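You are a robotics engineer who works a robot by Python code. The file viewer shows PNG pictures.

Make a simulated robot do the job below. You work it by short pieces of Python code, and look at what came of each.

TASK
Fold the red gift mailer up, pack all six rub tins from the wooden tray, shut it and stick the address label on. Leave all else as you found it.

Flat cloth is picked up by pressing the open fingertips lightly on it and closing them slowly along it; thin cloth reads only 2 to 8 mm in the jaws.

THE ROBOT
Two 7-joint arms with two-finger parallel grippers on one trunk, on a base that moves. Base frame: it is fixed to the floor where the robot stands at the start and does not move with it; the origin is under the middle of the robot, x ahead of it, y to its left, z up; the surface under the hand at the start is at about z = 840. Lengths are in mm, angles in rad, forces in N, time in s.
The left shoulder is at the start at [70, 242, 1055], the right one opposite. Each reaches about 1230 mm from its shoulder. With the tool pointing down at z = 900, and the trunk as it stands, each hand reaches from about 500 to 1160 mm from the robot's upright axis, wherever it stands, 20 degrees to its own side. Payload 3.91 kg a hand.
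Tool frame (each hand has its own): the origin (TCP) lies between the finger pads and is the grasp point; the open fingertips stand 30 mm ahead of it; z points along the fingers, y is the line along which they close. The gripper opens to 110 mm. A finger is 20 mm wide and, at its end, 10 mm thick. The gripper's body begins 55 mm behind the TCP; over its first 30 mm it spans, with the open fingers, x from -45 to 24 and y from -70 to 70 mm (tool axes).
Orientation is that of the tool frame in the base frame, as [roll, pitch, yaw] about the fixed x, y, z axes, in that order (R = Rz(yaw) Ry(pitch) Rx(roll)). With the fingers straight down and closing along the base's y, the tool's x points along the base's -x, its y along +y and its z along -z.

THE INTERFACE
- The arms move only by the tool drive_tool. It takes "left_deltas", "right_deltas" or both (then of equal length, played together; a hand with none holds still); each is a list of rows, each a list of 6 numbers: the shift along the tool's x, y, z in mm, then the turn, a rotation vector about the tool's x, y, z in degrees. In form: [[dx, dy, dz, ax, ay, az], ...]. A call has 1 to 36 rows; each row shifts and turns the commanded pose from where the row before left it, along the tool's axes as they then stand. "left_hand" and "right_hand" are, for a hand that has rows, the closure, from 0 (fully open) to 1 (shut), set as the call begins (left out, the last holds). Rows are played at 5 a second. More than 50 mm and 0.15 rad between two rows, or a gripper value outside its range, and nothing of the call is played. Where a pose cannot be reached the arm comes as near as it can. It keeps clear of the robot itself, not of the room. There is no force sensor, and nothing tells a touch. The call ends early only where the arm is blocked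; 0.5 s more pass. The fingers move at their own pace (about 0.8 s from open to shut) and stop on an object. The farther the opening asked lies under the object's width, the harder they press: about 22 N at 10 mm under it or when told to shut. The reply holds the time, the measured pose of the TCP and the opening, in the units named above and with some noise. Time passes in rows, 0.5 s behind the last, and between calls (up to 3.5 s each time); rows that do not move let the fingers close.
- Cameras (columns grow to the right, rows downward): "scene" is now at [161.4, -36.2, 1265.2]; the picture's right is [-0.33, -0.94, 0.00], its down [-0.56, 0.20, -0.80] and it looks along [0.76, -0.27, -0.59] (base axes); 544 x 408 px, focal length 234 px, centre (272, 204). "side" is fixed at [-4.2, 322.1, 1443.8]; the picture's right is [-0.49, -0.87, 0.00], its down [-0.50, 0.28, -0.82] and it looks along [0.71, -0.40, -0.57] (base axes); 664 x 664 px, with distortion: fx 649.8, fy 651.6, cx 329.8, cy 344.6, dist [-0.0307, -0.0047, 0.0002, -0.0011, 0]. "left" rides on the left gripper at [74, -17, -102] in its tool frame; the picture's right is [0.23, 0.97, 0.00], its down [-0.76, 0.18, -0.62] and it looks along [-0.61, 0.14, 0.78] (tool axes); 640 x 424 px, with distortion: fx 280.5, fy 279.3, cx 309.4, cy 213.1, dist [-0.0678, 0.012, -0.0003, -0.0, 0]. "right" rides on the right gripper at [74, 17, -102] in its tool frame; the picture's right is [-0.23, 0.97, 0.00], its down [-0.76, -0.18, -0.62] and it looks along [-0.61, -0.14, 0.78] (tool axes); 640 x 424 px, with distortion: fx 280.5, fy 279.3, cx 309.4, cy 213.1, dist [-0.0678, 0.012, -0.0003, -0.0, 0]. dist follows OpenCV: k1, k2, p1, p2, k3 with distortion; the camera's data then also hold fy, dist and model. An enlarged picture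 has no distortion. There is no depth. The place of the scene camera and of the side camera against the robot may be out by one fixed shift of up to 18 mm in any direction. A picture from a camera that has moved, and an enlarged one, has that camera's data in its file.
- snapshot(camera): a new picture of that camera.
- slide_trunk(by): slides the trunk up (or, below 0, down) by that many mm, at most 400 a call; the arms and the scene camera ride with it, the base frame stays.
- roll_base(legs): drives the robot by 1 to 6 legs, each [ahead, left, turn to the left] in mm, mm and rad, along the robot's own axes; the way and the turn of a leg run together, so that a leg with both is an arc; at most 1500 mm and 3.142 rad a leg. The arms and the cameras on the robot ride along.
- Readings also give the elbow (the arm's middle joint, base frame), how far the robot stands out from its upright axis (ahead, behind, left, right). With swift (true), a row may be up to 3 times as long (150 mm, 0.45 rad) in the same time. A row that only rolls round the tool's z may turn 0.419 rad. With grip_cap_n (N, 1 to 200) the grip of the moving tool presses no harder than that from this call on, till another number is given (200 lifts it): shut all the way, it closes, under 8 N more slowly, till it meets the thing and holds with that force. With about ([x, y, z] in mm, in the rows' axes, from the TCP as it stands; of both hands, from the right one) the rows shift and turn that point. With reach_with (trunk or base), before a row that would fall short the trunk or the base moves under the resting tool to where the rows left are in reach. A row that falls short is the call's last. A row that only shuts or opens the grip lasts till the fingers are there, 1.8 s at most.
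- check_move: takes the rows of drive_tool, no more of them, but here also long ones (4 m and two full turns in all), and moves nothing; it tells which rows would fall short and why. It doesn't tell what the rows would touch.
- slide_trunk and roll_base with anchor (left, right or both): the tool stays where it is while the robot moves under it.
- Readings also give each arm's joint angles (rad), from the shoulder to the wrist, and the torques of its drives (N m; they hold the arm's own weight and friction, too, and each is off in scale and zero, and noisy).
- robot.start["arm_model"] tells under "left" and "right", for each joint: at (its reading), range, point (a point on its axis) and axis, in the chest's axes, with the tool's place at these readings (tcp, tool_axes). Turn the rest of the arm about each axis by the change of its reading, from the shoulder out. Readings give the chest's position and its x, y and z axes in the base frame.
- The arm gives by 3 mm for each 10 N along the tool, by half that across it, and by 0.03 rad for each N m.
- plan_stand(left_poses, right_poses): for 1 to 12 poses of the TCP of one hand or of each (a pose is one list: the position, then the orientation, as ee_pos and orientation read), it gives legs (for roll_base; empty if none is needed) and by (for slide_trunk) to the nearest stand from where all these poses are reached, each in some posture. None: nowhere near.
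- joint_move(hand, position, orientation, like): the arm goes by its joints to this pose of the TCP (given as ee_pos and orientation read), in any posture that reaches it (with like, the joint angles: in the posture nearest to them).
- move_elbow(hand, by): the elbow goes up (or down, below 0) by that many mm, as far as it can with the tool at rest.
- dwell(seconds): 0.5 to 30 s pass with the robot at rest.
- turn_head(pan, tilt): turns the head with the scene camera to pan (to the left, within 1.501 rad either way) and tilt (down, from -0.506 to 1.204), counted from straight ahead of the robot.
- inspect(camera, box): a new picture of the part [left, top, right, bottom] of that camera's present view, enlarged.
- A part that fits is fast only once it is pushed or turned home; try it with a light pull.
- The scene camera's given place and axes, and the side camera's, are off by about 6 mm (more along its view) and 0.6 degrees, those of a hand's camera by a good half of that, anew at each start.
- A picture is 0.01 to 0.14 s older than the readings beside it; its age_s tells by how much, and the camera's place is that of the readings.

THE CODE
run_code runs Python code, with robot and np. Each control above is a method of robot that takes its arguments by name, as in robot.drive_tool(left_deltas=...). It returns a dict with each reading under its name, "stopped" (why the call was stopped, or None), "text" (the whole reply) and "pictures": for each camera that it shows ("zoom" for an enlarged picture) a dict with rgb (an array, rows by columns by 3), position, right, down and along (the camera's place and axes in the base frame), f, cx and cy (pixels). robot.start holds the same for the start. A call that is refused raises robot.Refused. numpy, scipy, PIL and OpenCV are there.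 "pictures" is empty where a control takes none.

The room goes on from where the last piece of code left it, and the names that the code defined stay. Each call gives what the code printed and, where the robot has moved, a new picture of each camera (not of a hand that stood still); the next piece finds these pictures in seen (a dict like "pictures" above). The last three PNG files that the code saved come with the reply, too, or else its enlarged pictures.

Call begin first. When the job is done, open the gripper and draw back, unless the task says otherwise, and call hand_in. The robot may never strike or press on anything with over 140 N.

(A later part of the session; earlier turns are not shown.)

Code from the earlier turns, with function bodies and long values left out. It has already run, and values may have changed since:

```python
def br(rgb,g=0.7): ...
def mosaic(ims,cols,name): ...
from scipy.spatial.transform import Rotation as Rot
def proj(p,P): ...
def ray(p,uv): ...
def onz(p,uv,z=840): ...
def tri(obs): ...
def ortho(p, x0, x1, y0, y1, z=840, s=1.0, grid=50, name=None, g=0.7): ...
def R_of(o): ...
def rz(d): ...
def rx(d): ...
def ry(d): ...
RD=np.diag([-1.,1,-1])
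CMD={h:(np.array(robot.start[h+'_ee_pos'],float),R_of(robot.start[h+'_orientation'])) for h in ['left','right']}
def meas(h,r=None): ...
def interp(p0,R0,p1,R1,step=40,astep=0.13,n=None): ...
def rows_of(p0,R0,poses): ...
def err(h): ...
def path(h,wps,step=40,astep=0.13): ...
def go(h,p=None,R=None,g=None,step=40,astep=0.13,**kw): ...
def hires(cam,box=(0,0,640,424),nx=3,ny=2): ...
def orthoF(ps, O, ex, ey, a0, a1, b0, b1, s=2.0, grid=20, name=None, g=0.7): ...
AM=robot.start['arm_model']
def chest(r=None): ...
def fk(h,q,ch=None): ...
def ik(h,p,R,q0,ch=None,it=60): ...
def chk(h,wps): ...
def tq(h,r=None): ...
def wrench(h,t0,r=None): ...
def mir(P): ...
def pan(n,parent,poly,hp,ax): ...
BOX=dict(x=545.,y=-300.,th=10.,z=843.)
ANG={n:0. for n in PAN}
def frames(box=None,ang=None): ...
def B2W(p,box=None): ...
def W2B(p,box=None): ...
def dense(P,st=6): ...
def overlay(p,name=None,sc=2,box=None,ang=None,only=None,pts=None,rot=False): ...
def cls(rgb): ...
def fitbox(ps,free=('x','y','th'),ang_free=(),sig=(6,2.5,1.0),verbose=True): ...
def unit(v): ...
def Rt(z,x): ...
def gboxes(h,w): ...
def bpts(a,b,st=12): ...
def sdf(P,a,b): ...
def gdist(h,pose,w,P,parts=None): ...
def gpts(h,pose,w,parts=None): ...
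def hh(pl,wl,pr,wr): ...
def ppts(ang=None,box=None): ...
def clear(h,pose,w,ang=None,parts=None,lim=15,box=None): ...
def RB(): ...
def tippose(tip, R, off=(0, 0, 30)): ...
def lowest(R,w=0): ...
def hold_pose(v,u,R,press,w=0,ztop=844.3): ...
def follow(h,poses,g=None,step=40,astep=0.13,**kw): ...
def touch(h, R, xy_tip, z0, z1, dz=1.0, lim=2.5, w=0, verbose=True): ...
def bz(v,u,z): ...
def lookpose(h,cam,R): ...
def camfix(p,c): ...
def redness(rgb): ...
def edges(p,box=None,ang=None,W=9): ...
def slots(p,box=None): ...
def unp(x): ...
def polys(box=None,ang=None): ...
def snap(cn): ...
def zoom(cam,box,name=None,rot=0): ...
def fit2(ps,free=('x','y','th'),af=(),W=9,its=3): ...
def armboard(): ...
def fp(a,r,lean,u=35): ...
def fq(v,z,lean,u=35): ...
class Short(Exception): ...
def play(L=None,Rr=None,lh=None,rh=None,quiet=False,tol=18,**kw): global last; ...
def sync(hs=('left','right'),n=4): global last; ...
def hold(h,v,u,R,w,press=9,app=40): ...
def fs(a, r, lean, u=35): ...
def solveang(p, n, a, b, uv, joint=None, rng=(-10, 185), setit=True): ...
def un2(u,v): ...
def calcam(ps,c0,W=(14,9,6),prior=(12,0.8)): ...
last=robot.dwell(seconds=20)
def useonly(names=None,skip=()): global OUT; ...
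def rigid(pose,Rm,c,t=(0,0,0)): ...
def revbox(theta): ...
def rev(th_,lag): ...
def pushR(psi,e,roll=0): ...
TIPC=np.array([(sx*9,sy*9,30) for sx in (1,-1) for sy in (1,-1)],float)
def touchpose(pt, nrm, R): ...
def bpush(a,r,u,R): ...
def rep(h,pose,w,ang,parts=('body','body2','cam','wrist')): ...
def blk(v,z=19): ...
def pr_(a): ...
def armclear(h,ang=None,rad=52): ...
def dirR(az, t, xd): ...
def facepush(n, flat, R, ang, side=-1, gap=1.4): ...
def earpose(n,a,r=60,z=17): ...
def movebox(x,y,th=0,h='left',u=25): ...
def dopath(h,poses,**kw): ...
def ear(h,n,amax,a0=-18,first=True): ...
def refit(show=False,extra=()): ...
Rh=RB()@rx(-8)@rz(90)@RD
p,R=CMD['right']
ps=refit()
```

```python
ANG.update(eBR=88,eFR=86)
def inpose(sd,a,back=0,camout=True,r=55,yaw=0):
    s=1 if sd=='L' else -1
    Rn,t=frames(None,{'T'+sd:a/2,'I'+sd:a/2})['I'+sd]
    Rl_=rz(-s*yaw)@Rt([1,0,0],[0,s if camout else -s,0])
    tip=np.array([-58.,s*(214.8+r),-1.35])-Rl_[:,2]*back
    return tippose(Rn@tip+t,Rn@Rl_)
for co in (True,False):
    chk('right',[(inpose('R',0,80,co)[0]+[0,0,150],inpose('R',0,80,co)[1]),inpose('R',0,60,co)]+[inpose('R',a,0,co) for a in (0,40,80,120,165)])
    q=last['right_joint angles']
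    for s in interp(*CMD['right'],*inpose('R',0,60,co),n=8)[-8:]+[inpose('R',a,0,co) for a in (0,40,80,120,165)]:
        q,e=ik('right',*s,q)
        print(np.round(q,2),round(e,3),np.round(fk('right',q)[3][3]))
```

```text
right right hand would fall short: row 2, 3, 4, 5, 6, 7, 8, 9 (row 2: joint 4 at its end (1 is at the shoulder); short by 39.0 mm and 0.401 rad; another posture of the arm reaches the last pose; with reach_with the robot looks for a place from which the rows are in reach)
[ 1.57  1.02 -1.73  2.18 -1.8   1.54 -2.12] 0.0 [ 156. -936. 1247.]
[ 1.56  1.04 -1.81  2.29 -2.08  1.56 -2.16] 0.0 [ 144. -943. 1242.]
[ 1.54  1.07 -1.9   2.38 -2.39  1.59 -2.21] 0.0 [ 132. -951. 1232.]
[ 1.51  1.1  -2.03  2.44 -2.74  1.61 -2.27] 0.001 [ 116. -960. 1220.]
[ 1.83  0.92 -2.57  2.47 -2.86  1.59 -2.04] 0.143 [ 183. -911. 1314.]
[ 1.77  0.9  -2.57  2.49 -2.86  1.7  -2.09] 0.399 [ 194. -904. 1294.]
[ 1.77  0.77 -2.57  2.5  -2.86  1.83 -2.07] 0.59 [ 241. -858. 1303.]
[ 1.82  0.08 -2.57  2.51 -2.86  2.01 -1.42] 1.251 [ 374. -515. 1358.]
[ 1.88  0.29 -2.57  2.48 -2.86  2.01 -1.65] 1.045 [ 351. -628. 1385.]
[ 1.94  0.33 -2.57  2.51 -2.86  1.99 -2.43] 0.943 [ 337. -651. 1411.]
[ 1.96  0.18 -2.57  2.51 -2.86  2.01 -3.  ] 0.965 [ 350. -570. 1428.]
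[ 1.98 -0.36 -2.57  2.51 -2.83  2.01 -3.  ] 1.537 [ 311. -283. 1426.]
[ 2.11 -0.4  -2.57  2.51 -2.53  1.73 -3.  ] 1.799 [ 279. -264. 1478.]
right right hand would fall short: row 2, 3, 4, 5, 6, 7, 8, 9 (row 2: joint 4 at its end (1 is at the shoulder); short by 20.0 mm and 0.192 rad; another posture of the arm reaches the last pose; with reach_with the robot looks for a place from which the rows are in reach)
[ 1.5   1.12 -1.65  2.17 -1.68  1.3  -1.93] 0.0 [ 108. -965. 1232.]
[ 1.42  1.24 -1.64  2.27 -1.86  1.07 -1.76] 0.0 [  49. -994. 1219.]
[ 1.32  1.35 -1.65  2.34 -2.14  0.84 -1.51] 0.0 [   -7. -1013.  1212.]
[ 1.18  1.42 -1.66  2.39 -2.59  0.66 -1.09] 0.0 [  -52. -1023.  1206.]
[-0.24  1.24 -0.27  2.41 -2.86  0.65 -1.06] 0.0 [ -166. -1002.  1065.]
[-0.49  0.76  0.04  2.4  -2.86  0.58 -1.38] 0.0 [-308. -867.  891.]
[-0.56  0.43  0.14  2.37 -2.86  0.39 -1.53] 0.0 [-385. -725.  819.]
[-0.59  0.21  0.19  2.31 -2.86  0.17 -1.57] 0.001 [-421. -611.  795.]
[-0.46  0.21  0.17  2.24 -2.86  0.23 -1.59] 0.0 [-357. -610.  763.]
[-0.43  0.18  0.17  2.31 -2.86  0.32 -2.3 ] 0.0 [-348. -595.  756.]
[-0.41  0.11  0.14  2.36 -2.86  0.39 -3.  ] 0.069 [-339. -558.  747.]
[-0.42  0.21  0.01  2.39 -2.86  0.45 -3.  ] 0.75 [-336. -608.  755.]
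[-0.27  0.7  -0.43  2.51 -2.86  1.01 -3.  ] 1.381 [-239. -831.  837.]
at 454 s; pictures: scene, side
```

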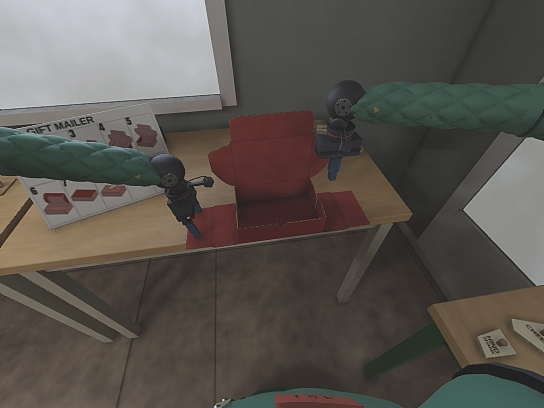

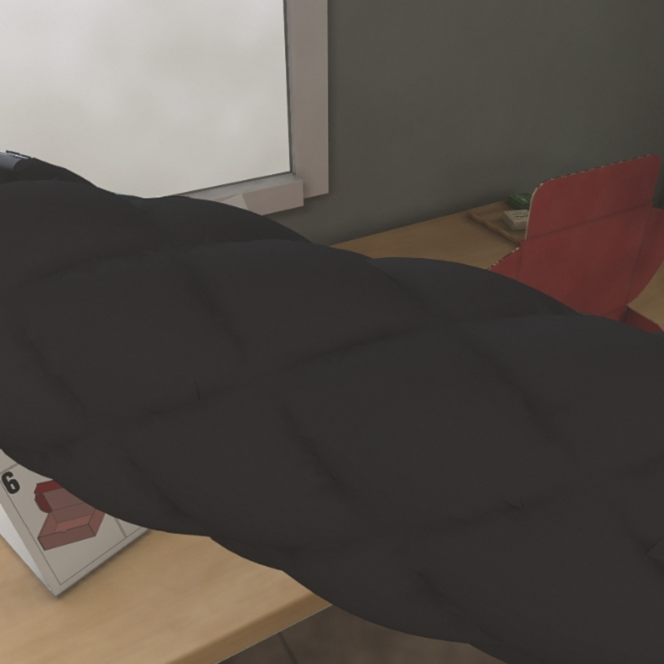

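```python
def track(h,poses,q0,ch=None):
    q=np.array(q0,float); lo,hi=np.array(AM[h]['range']).T; qs=[];worst=0
    for s in poses:
        q,e=ik(h,*s,q,ch); qs.append(q); worst=max(worst,e)
    qs=np.array(qs); E=np.array([fk(h,q,ch)[3][3] for q in qs])
    return worst,float(np.minimum(qs-lo,hi-qs).min()),E,qs
def search(h,poses,ch=None,n=25,zmin=1000,seed=0):
    rng=np.random.default_rng(seed); lo,hi=np.array(AM[h]['range']).T; out=[]
    for k in range(n):
        q0=np.array([1.5,0.6,-1.7,1.8,0,0,0])+rng.normal(size=7)*[.4,.3,.4,.2,1.5,1,1.8]; q0=np.clip(q0,lo+.1,hi-.1)
        q,e=ik(h,*poses[0],q0,ch,it=80)
        if e>2e-3: continue
        w_,m,E,qs=track(h,poses,q,ch)
        if w_<3e-3 and E[:,2].min()>zmin: out.append((m,E,qs))
    out.sort(key=lambda t:-t[0]); return out
c0,C0=chest()
for h,sd in [('right','R'),('left','R'),('left','L'),('right','L')]:
  for dx,dz in [(0,0),(-200,0)]:
    for co in (True,False):
        poses=[inpose(sd,0,50,co)]+[inpose(sd,a,0,co) for a in (0,40,80,120,165)]
        o=search(h,poses,(c0+[dx,0,dz],C0),n=10)
        if o: print(h,sd,dx,dz,co,round(o[0][0],2),np.round(o[0][1][0]),np.round(o[0][1][-1]),np.round(o[0][2][0],2),np.round(o[0][2][-1],2))
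```

```text
right R 0 0 True 0.15 [  -71. -1010.  1114.] [  50. -958. 1065.] [ 0.56  1.33 -1.6   2.3  -1.12 -1.28  0.54] [ 0.87  1.09 -1.82  2.31 -0.93 -1.44 -2.52]
right R 0 0 False 0.15 [  -61. -1010.  1119.] [  68. -954. 1079.] [ 0.66  1.33 -1.7   2.3   2.03  1.3   0.55] [ 0.96  1.08 -1.93  2.31  2.23  1.48 -2.49]
right R -200 0 True 0.48 [-198. -972. 1055.] [ -45. -909. 1101.] [ 0.65  1.15 -1.36  2.01 -0.9  -1.01  0.48] [ 1.15  0.94 -1.88  1.99 -0.7  -1.25 -2.4 ]
right R -200 0 False 0.43 [-212. -970. 1039.] [ -60. -913. 1083.] [ 0.55  1.14 -1.24  2.01  2.23  0.97  0.44] [ 1.07  0.95 -1.78  1.99  2.43  1.22 -2.44]
left R -200 0 True 0.0 [ 124. -245. 1171.] [ 149.  -48. 1064.] [ 1.45 -0.4  -2.34  1.34  0.19 -1.72 -2.41] [ 1.24 -0.01 -1.97  1.53 -0.3  -1.67  0.12]
left L 0 0 True 0.0 [ 272.  294. 1117.] [ 318.  206. 1106.] [ 1.33  0.63 -2.5   2.32 -0.73 -2.01  0.58] [ 1.32  0.46 -2.31  2.24 -0.55 -2.01 -2.38]
left L 0 0 False 0.0 [ 272.  294. 1118.] [ 318.  205. 1106.] [ 1.33  0.63 -2.5   2.32  2.42  2.01  0.58] [ 1.32  0.46 -2.31  2.24  2.6   2.01 -2.38]
left L -200 0 True 0.3 [ -62.  370. 1001.] [ 138.  199. 1175.] [ 0.86  0.84 -1.62  2.04 -0.77 -1.32  0.28] [ 1.46  0.45 -2.27  1.93 -0.37 -1.64 -2.24]
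left L -200 0 False 0.0 [ 114.  257. 1211.] [ 156.  161. 1217.] [ 1.54  0.55 -2.5   2.04  2.69  1.69  0.8 ] [ 1.55  0.37 -2.39  1.93  2.86  1.68 -2.12]
right L -200 0 True 0.13 [ 175. -398. 1219.] [  91. -672. 1007.] [ 1.56 -0.13 -2.43  1.73  0.09 -1.82 -2.26] [ 1.08  0.4  -1.79  1.82 -0.56 -1.54 -0.01]
at 454 s; pictures: none, as the robot has not moved
```

```python
p,R=CMD['left']; follow('left',[(p+[0,10,60],R),([420,0,1080],rz(90)@RD)],quiet=True)
go('left',[400,120,1150],ry(20)@rz(180)@RD)
pl=snap('left')
ortho(pl,-1500,300,-1100,700,z=0,s=0.5,grid=200,name='a.png')
```

```text
left [ 398.2  121.5 1148.4] err [-1.8  1.5 -1.6] [-0.1  0.3  0. ] w 90.4
at 460 s; pictures: scene, left, side, a.png
```

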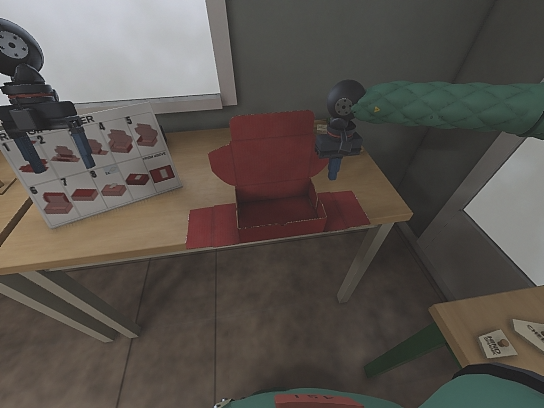

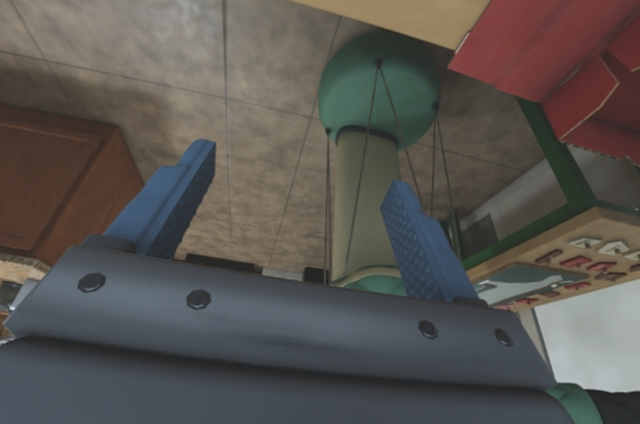

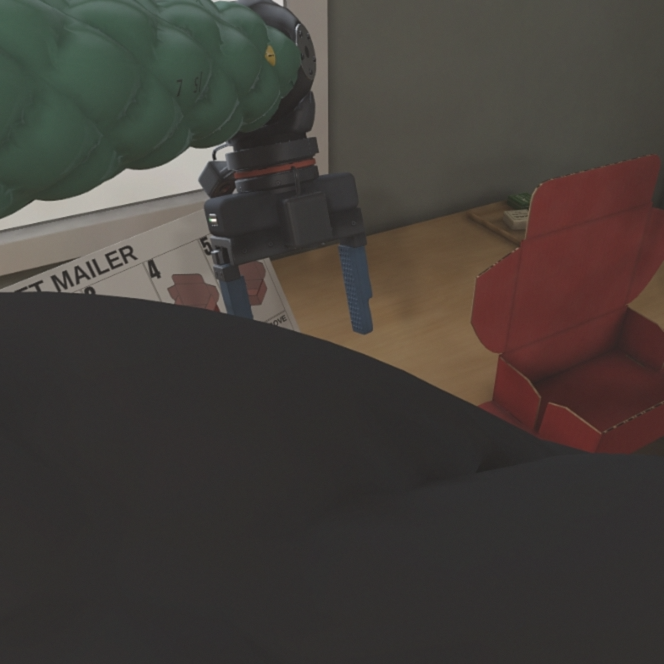

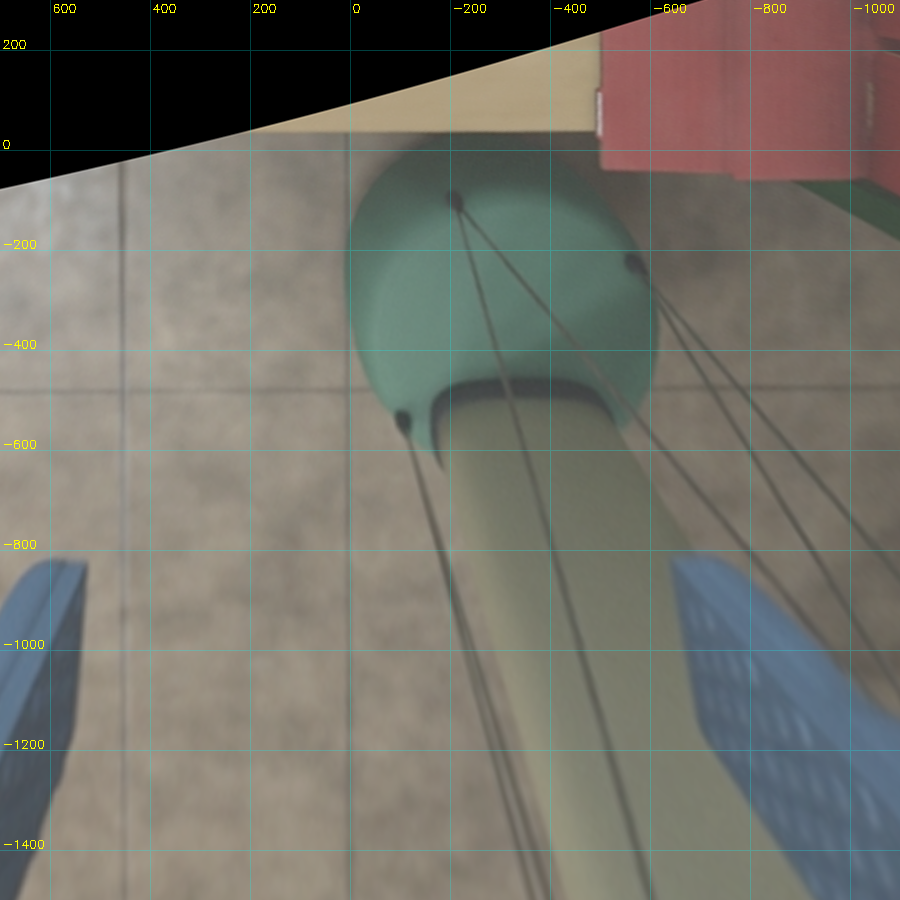

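```python
go('left',[420,60,1120],rz(90)@RD); go('left',[430,40,1120],RD)
go('right',[400,-640,1080],RD)
last=robot.roll_base(legs=[[-210,0,0]]); sync()
print(last['robot x, y, heading'])
def jmove(h,pose,like=None):
    global last
    a=dict(hand=h,position=[float(v) for v in pose[0]],orientation=[float(v) for v in Rot.from_matrix(pose[1]).as_euler('xyz')])
    if like is not None: a['like']=[float(v) for v in like]
    last=robot.joint_move(**a)
    CMD[h]=(np.array(pose[0],float),pose[1]); print(h,err(h),last[h+'_joint angles'],last[h+'_elbow'],last['stopped'])
    if np.linalg.norm(err(h)[0])>8: sync((h,)); raise Short()
pre=inpose('R',0,110,True); pre=(pre[0]+[0,0,130],pre[1])
poses=[pre,inpose('R',0,50,True)]+[inpose('R',a,0,True) for a in (0,40,80,120,165)]
o=search('right',poses,n=25)
for m,E,qs in o[:4]: print(round(m,2),np.round(E[:,2]),np.round(qs[0],2),np.round(qs[-1],2))
print(last['right_joint angles'],CMD['right'][0],pre[0])
```

```text
left [ 418.6   60.  1118.4] err [-1.4  0.  -1.6] [ 0.3  0.2 -0.2] w 90.4
left [ 428.6   39.9 1119.7] err [-1.4 -0.1 -0.3] [-0.   0.3  0.3] w 90.4
right [ 397.5 -640.2 1079.4] err [-2.5 -0.2 -0.6] [0.1 0.  0.1] w 0.3
[-433.5, -246.8, -0.001]
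0.23 [1170. 1105. 1099. 1130. 1151. 1166. 1181.] [ 1.04  1.32 -1.68  2.28 -0.73 -1.11  0.42] [ 1.42  0.84 -2.24  1.97 -0.62 -1.37 -2.21]
0.23 [1142. 1067. 1057. 1087. 1104. 1112. 1120.] [ 0.78  1.32 -1.39  2.28 -0.73 -1.06  0.36] [ 1.21  0.92 -1.95  1.97 -0.69 -1.27 -2.36]
0.23 [1134. 1056. 1045. 1076. 1092. 1099. 1105.] [ 0.71  1.31 -1.31  2.28 -0.73 -1.05  0.34] [ 1.15  0.93 -1.88  1.97 -0.7  -1.25 -2.39]
0.23 [1163. 1095. 1088. 1119. 1138. 1151. 1164.] [ 0.97  1.32 -1.61  2.28 -0.73 -1.09  0.4 ] [ 1.37  0.86 -2.16  1.97 -0.64 -1.35 -2.25]
[1.618, 1.269, -1.588, 2.142, -1.552, 1.583, -2.271] [ 187.3   -638.825 1079.55 ] [ 217.40252015 -620.19968188  971.72610029]
at 472 s; pictures: scene, right, left, side
```

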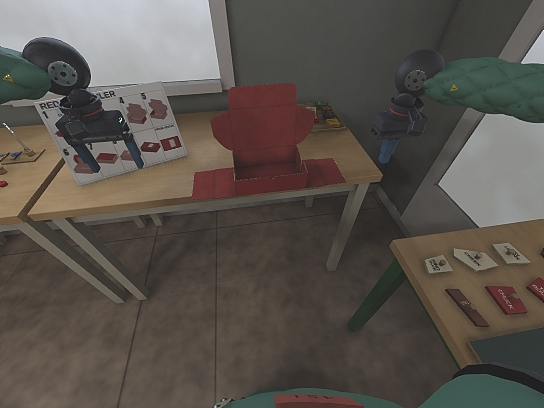

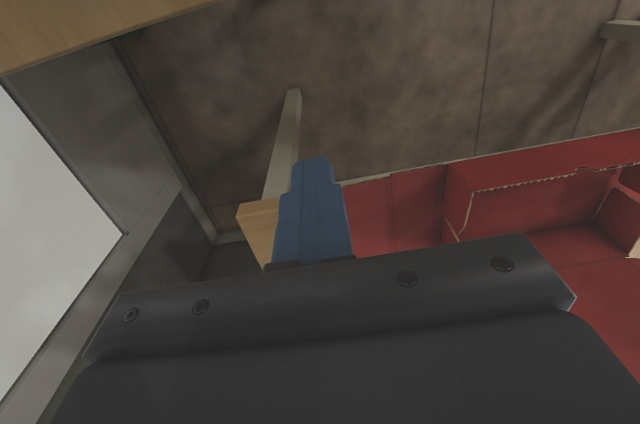

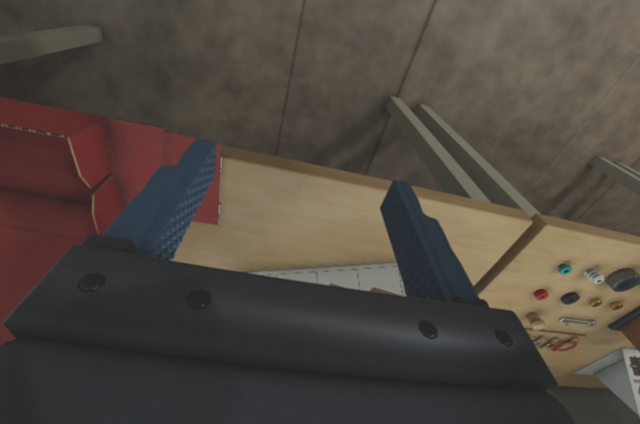

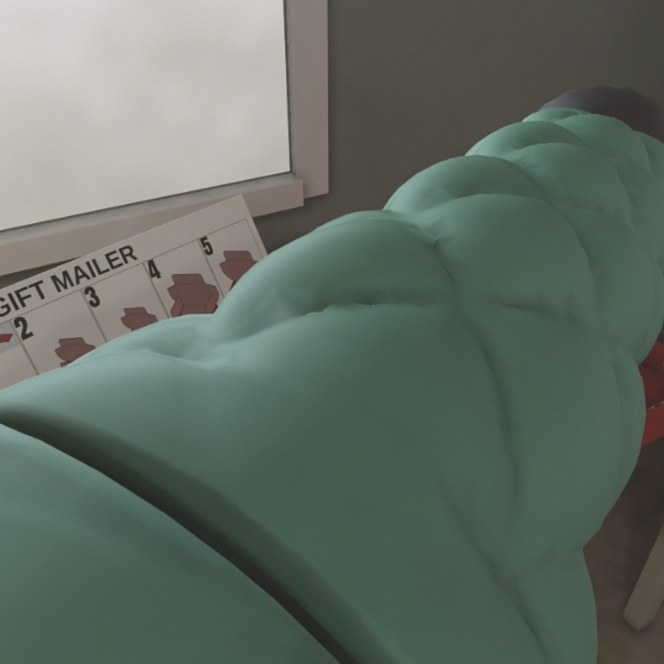

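```python
pre2=(pre[0]+[0,0,70],pre[1])
q,e=ik('right',*pre2,o[0][2][0]); print(np.round(q,2),e)
jmove('right',pre2,q)
chk('right',[inpose('R',0,50,True)]+[inpose('R',a,0,True) for a in (0,40,80,120,165)])
s=inpose('R',0,50,True)
follow('right',[(s[0]+[0,0,80],s[1])],g=1-30/110); print(last['right_elbow'])
follow('right',[s]); print(last['right_elbow'],last['right_joint angles'])
overlay(snap('right'),'a.png')
```

```text
[ 1.12  1.37 -1.63  2.36 -0.59 -1.07  0.32] 0.00015164259151104664
right (array([ 0.5, -0. , -0.8]), array([-0.1, -0. , -0. ])) [1.1, 1.384, -1.597, 2.374, -0.583, -1.072, 0.309] [-244.8, -1013.4, 1193.1] None
right every row is in reach
right [ 277.8 -620.5  922.5] err [ 0.4 -0.4  0.8] [-0.1 -0.  -0. ] w 30.0
[-188.1, -988.5, 1131.6]
right [ 278.4 -621.4  842.2] err [ 1.  -1.3  0.5] [-0.1  0.1 -0. ] w 30.0
[-173.7, -973.5, 1094.8] [0.88, 1.155, -1.628, 2.007, -0.883, -1.082, 0.55]
at 479 s; pictures: scene, right, side, a.png
```

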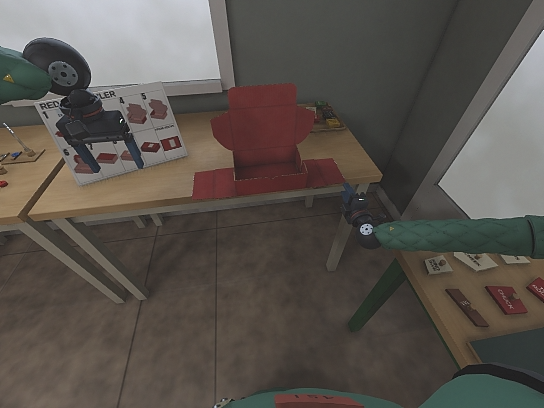

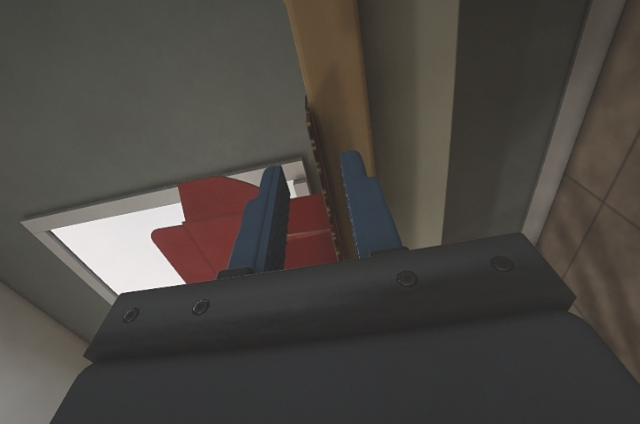

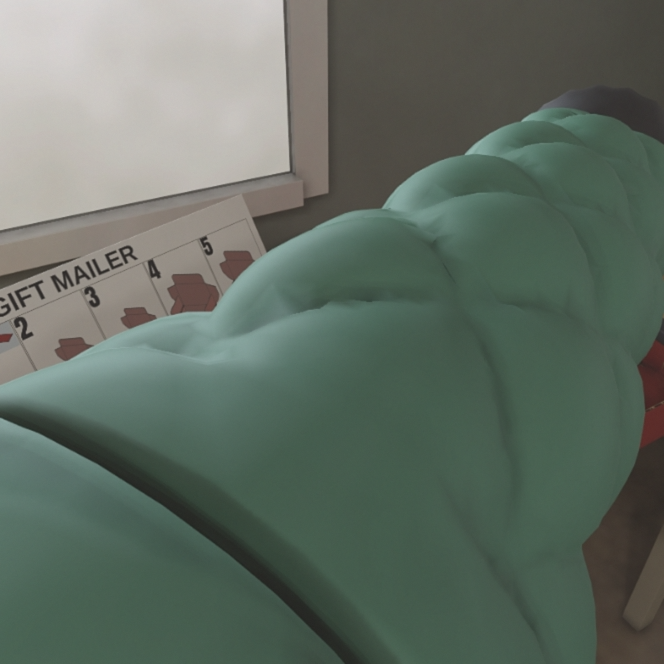

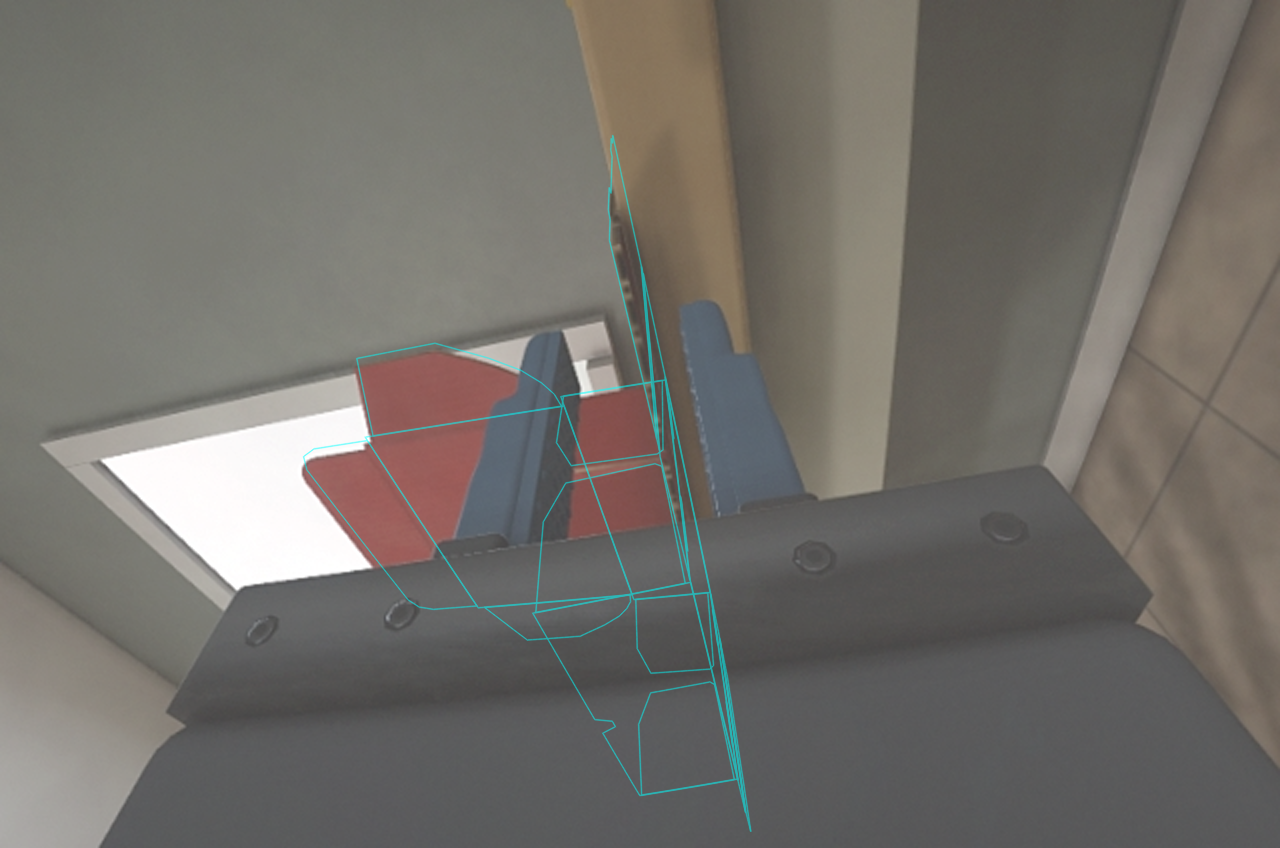

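```python
t0=tq('right')
follow('right',[inpose('R',0,10,True),inpose('R',0,1,True)],step=10); print(wrench('right',t0))
play(rh=1.0)
follow('right',[inpose('R',a,1,True) for a in np.arange(5,91,5)])
ANG.update(TR=45,IR=45)
overlay(zoom('scene',[250,130,370,220]),'a.png')
```

```text
right [ 327.6 -621.   841.1] err [ 1.2 -1.  -0.6] [-0.1  0.1 -0. ] w 29.7
[-5.8  0.7  1.4]
right [ 327.6 -621.4  841.3] err [ 1.2 -1.4 -0.4] [-0.1  0.2 -0.1] w 2.1
right [ 326.1 -563.7  903.1] err [-0.2  0.9  0.8] [ 0.2 -0.1 -0.1] w 1.9
at 485 s; pictures: scene, right, side, a.png
```

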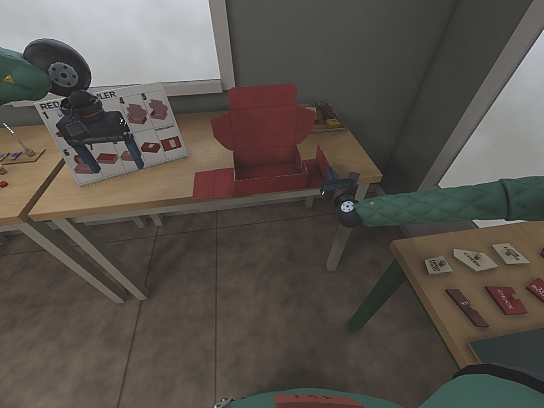

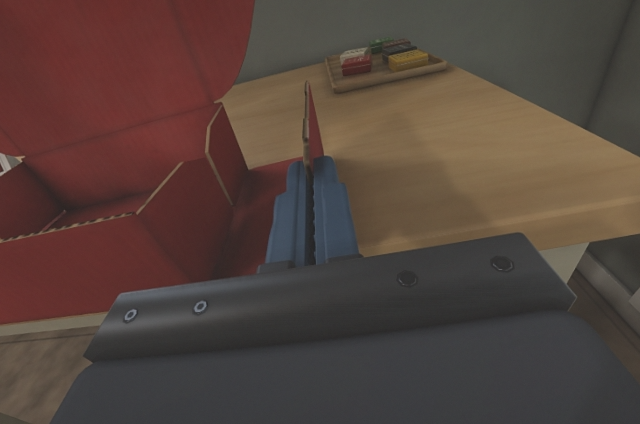

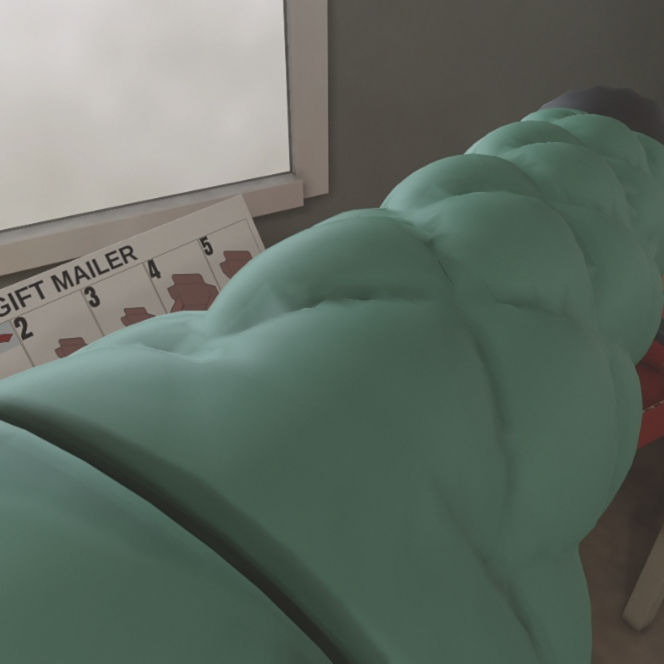

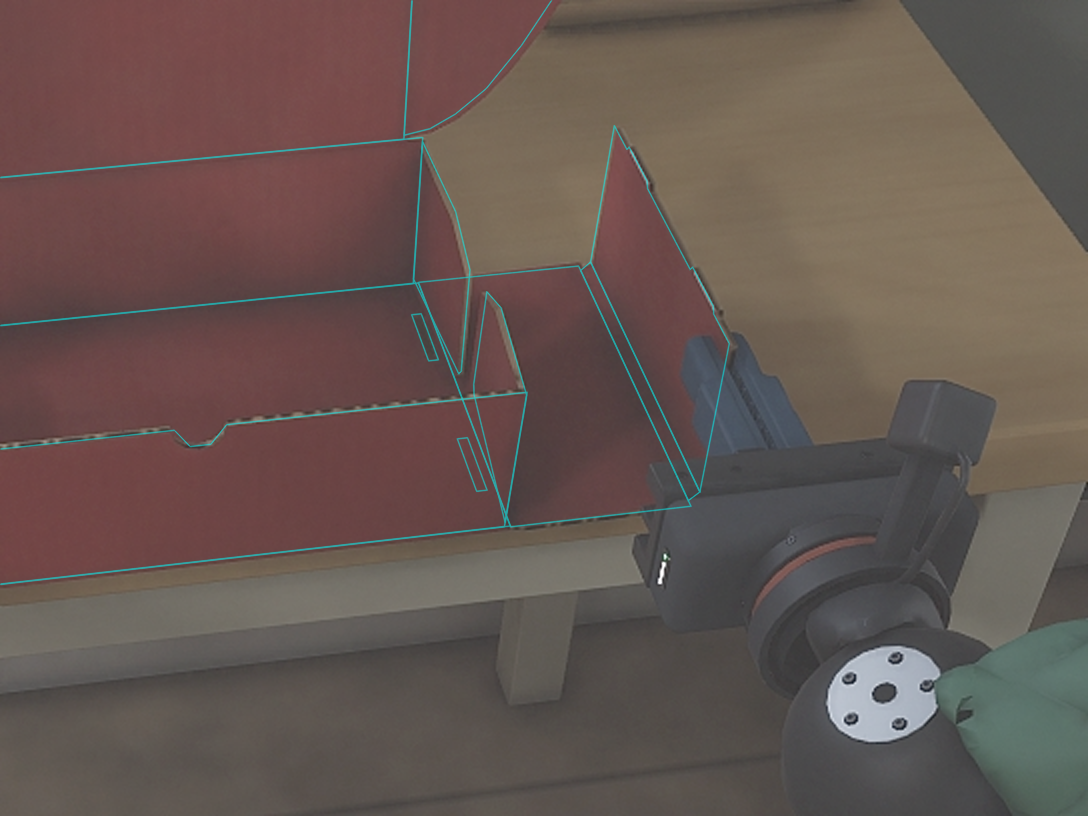

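```python
follow('right',[inpose('R',a,1,True) for a in list(np.arange(95,165,5))+[166]])
ANG.update(TR=83,IR=83)
overlay(zoom('scene',[250,130,370,220]),'a.png')
follow('right',[inpose('R',a,1,True) for a in np.arange(160,107,-6)])
play(rh=1-40/110)
follow('right',[inpose('R',112,70,True)],step=20)
ANG.update(TR=55,IR=55)
overlay(zoom('scene',[250,130,370,220]),'b.png')
overlay(snap('right'),'c.png')
```

```text
right [ 327.  -506.7  863.1] err [ 0.8 -0.  -0.6] [ 0.2  0.1 -0.1] w 1.9
right [ 328.1 -543.2  900. ] err [ 1.8 -0.2  0.4] [0.2 0.  0.2] w 1.9
right [ 328.2 -543.1  900.5] err [ 1.9 -0.1  0.9] [0.2 0.  0.2] w 40.1
right [ 256.9 -542.3  900.4] err [-0.4  0.8  0.8] [0.2 0.  0.2] w 40.1
at 493 s; pictures: scene, right, side, a.png, b.png, c.png
```

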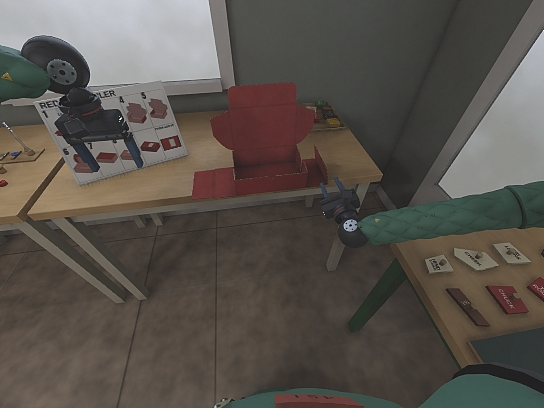

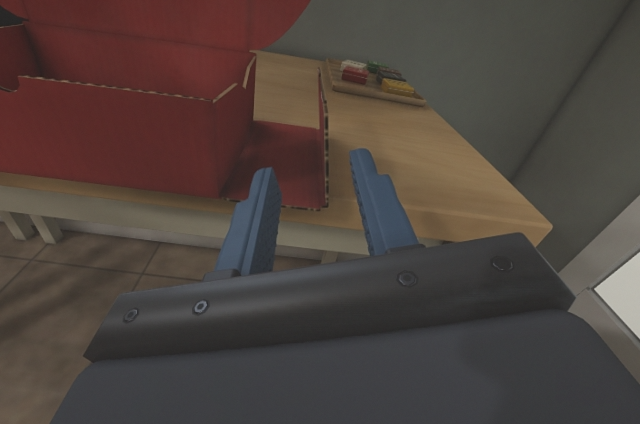

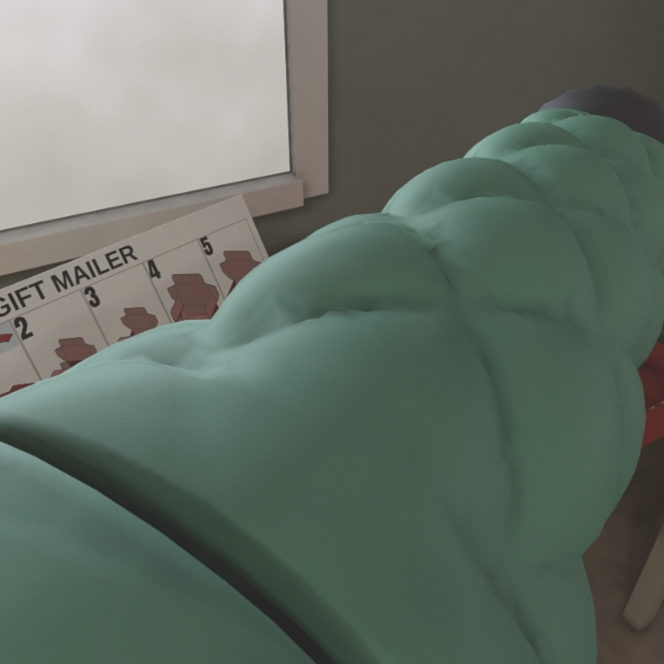

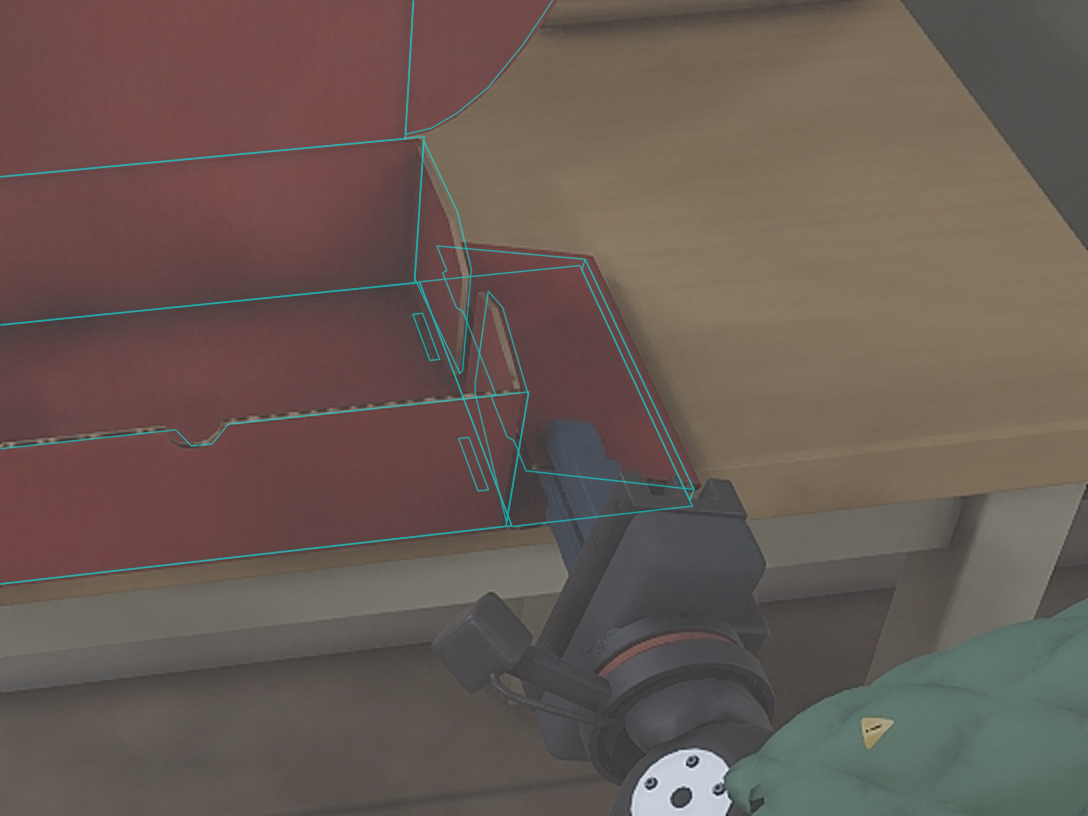

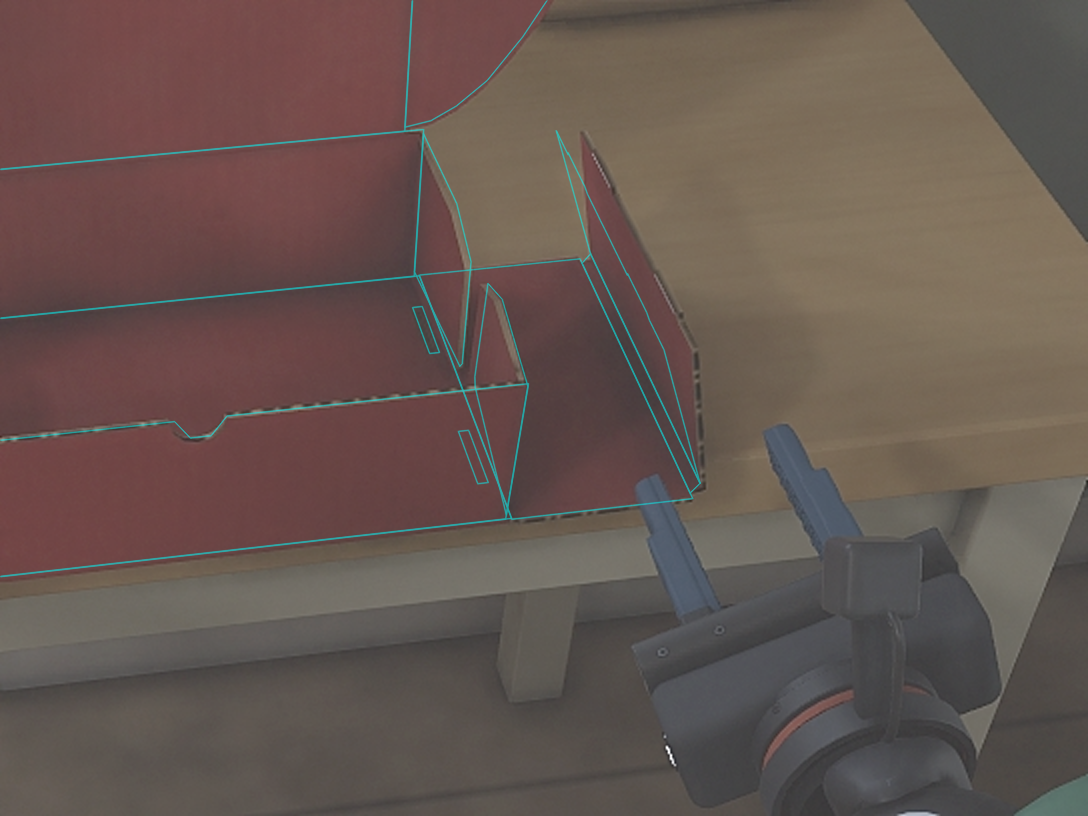

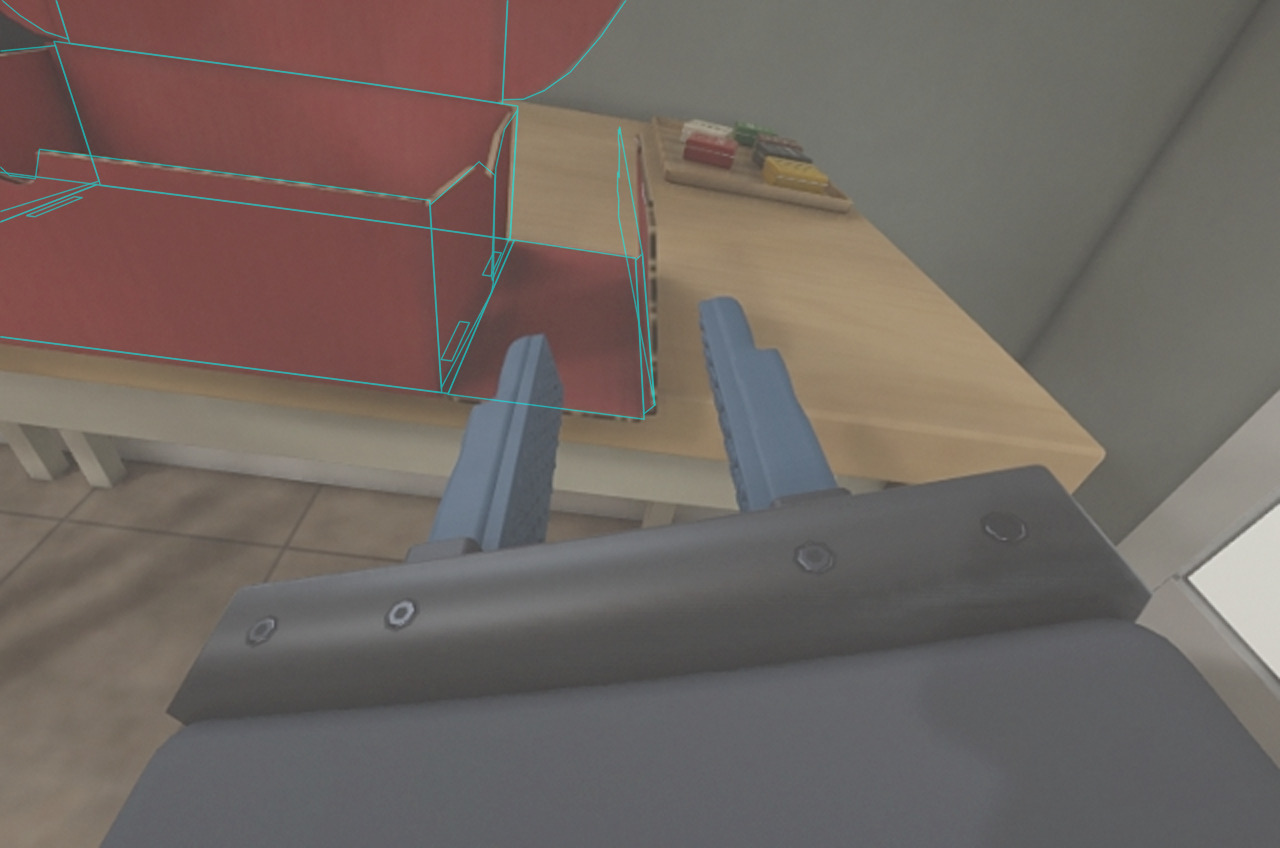

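```python
ANG.update(TR=50,IR=50)
p,R=CMD['right']; follow('right',[([220,-600,1040],R)])
jmove('right',([220,-640,1090],RD),[1.618, 1.269, -1.588, 2.142, -1.552, 1.583, -2.271])
useonly(['SL','SR','TL','IL']); 
fit2([snap('left'),snap('right'),zoom('scene',[180,130,340,250])])
pre=inpose('L',0,110,True); pre=(pre[0]+[0,0,200],pre[1])
poses=[pre,inpose('L',0,50,True)]+[inpose('L',a,0,True) for a in (0,40,80,120,165)]
o=search('left',poses,n=25,zmin=960)
for m,E,qs in o[:4]: print(round(m,2),np.round(E[:,2]),np.round(qs[0],2),np.round(qs[-1],2))
print(last['left_joint angles'],CMD['left'][0],pre[0])
```

```text
right [ 219.2 -600.7 1040.5] err [-0.8 -0.7  0.5] [0.2 0.1 0.3] w 40.1
right (array([-0.6,  0.4,  0.4]), array([ 0.2, -0.2, -0. ])) [1.602, 1.225, -1.534, 2.066, -1.538, 1.614, -2.299] [-151.4, -987.4, 1258.6] None
{'x': 411.0, 'y': -349.1, 'th': -0.2, 'z': 843.1} {} n [15, 0, 13] res 0.2
0.12 [1073.  995.  999. 1047. 1090. 1129. 1171.] [ 1.02  0.95 -1.51  2.4  -0.5  -1.44  0.03] [ 1.46  0.46 -2.25  1.92 -0.37 -1.62 -2.25]
0.12 [1123. 1039. 1044. 1097. 1148. 1194. 1228.] [ 1.21  0.95 -1.71  2.4  -0.48 -1.49  0.13] [ 1.58  0.35 -2.42  1.92 -0.26 -1.67 -2.09]
0.04 [1173. 1082. 1088. 1148. 1206. 1249. 1263.] [ 1.39  0.92 -1.91  2.4  -0.45 -1.54  0.23] [ 1.65  0.26 -2.53  1.92 -0.17 -1.7  -1.97]
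0.02 [1188. 1094. 1100. 1163. 1222. 1262. 1268.] [ 1.44  0.91 -1.96  2.4  -0.44 -1.56  0.27] [ 1.66  0.25 -2.55  1.92 -0.16 -1.7  -1.95]
[1.997, 1.042, -1.948, 2.103, -1.395, 1.461, -2.133] [ 217.4     40.725 1120.325] [ 214.02409386  -78.51296098 1041.72610029]
at 500 s; pictures: scene, right, side, 549_zoom.png
```

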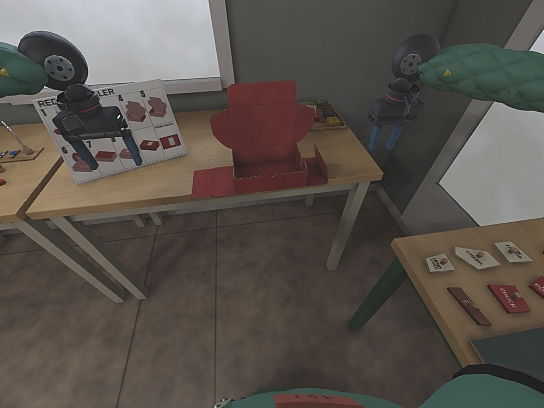

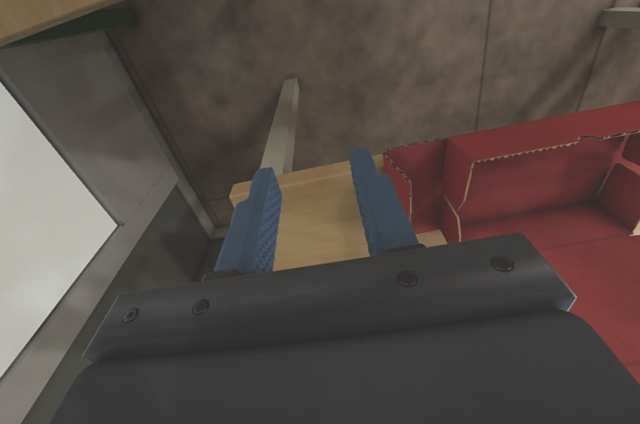

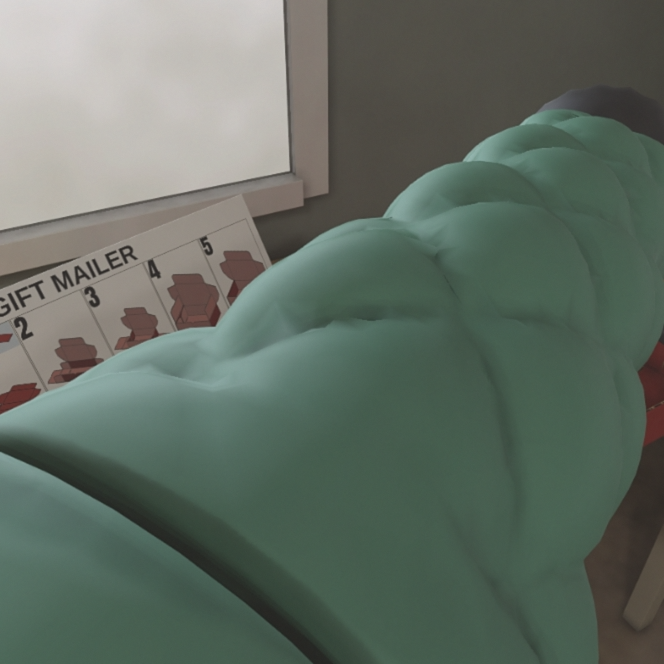

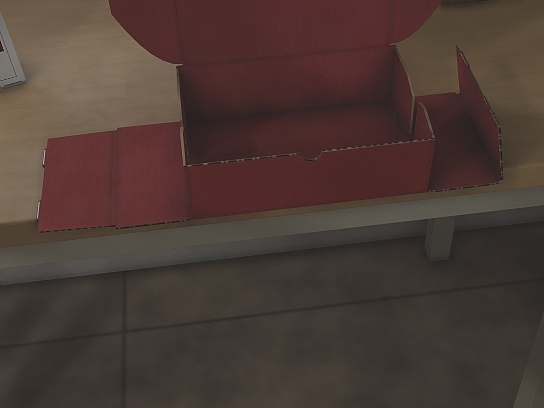

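```python
BOX.update(x=413,y=-349.3,th=0)
jmove('left',pre,o[0][2][0])
chk('left',[inpose('L',0,50,True)]+[inpose('L',a,0,True) for a in (0,40,80,120,165)])
s=inpose('L',0,50,True)
follow('left',[(s[0]+[0,0,80],s[1])],g=1-30/110)
follow('left',[s]); print(last['left_elbow'],last['left_joint angles'])
overlay(snap('left'),'a.png')
```

```text
left (array([-0.5,  0.6,  0.2]), array([-0.1, -0.1,  0. ])) [1.063, 0.96, -1.562, 2.41, -0.513, -1.456, 0.056] [-69.7, 416.9, 1090.7] None
left every row is in reach
left [276.  -80.9 920.7] err [ 1.  -1.4 -1. ] [ 0.1  0.  -0.2] w 29.9
left [276.5 -79.1 840.8] err [ 1.5  0.4 -0.9] [ 0.1 -0.1 -0.2] w 29.9
[-64.9, 373.4, 1012.5] [0.913, 0.843, -1.667, 2.04, -0.764, -1.332, 0.304]
at 509 s; pictures: scene, left, side, a.png
```

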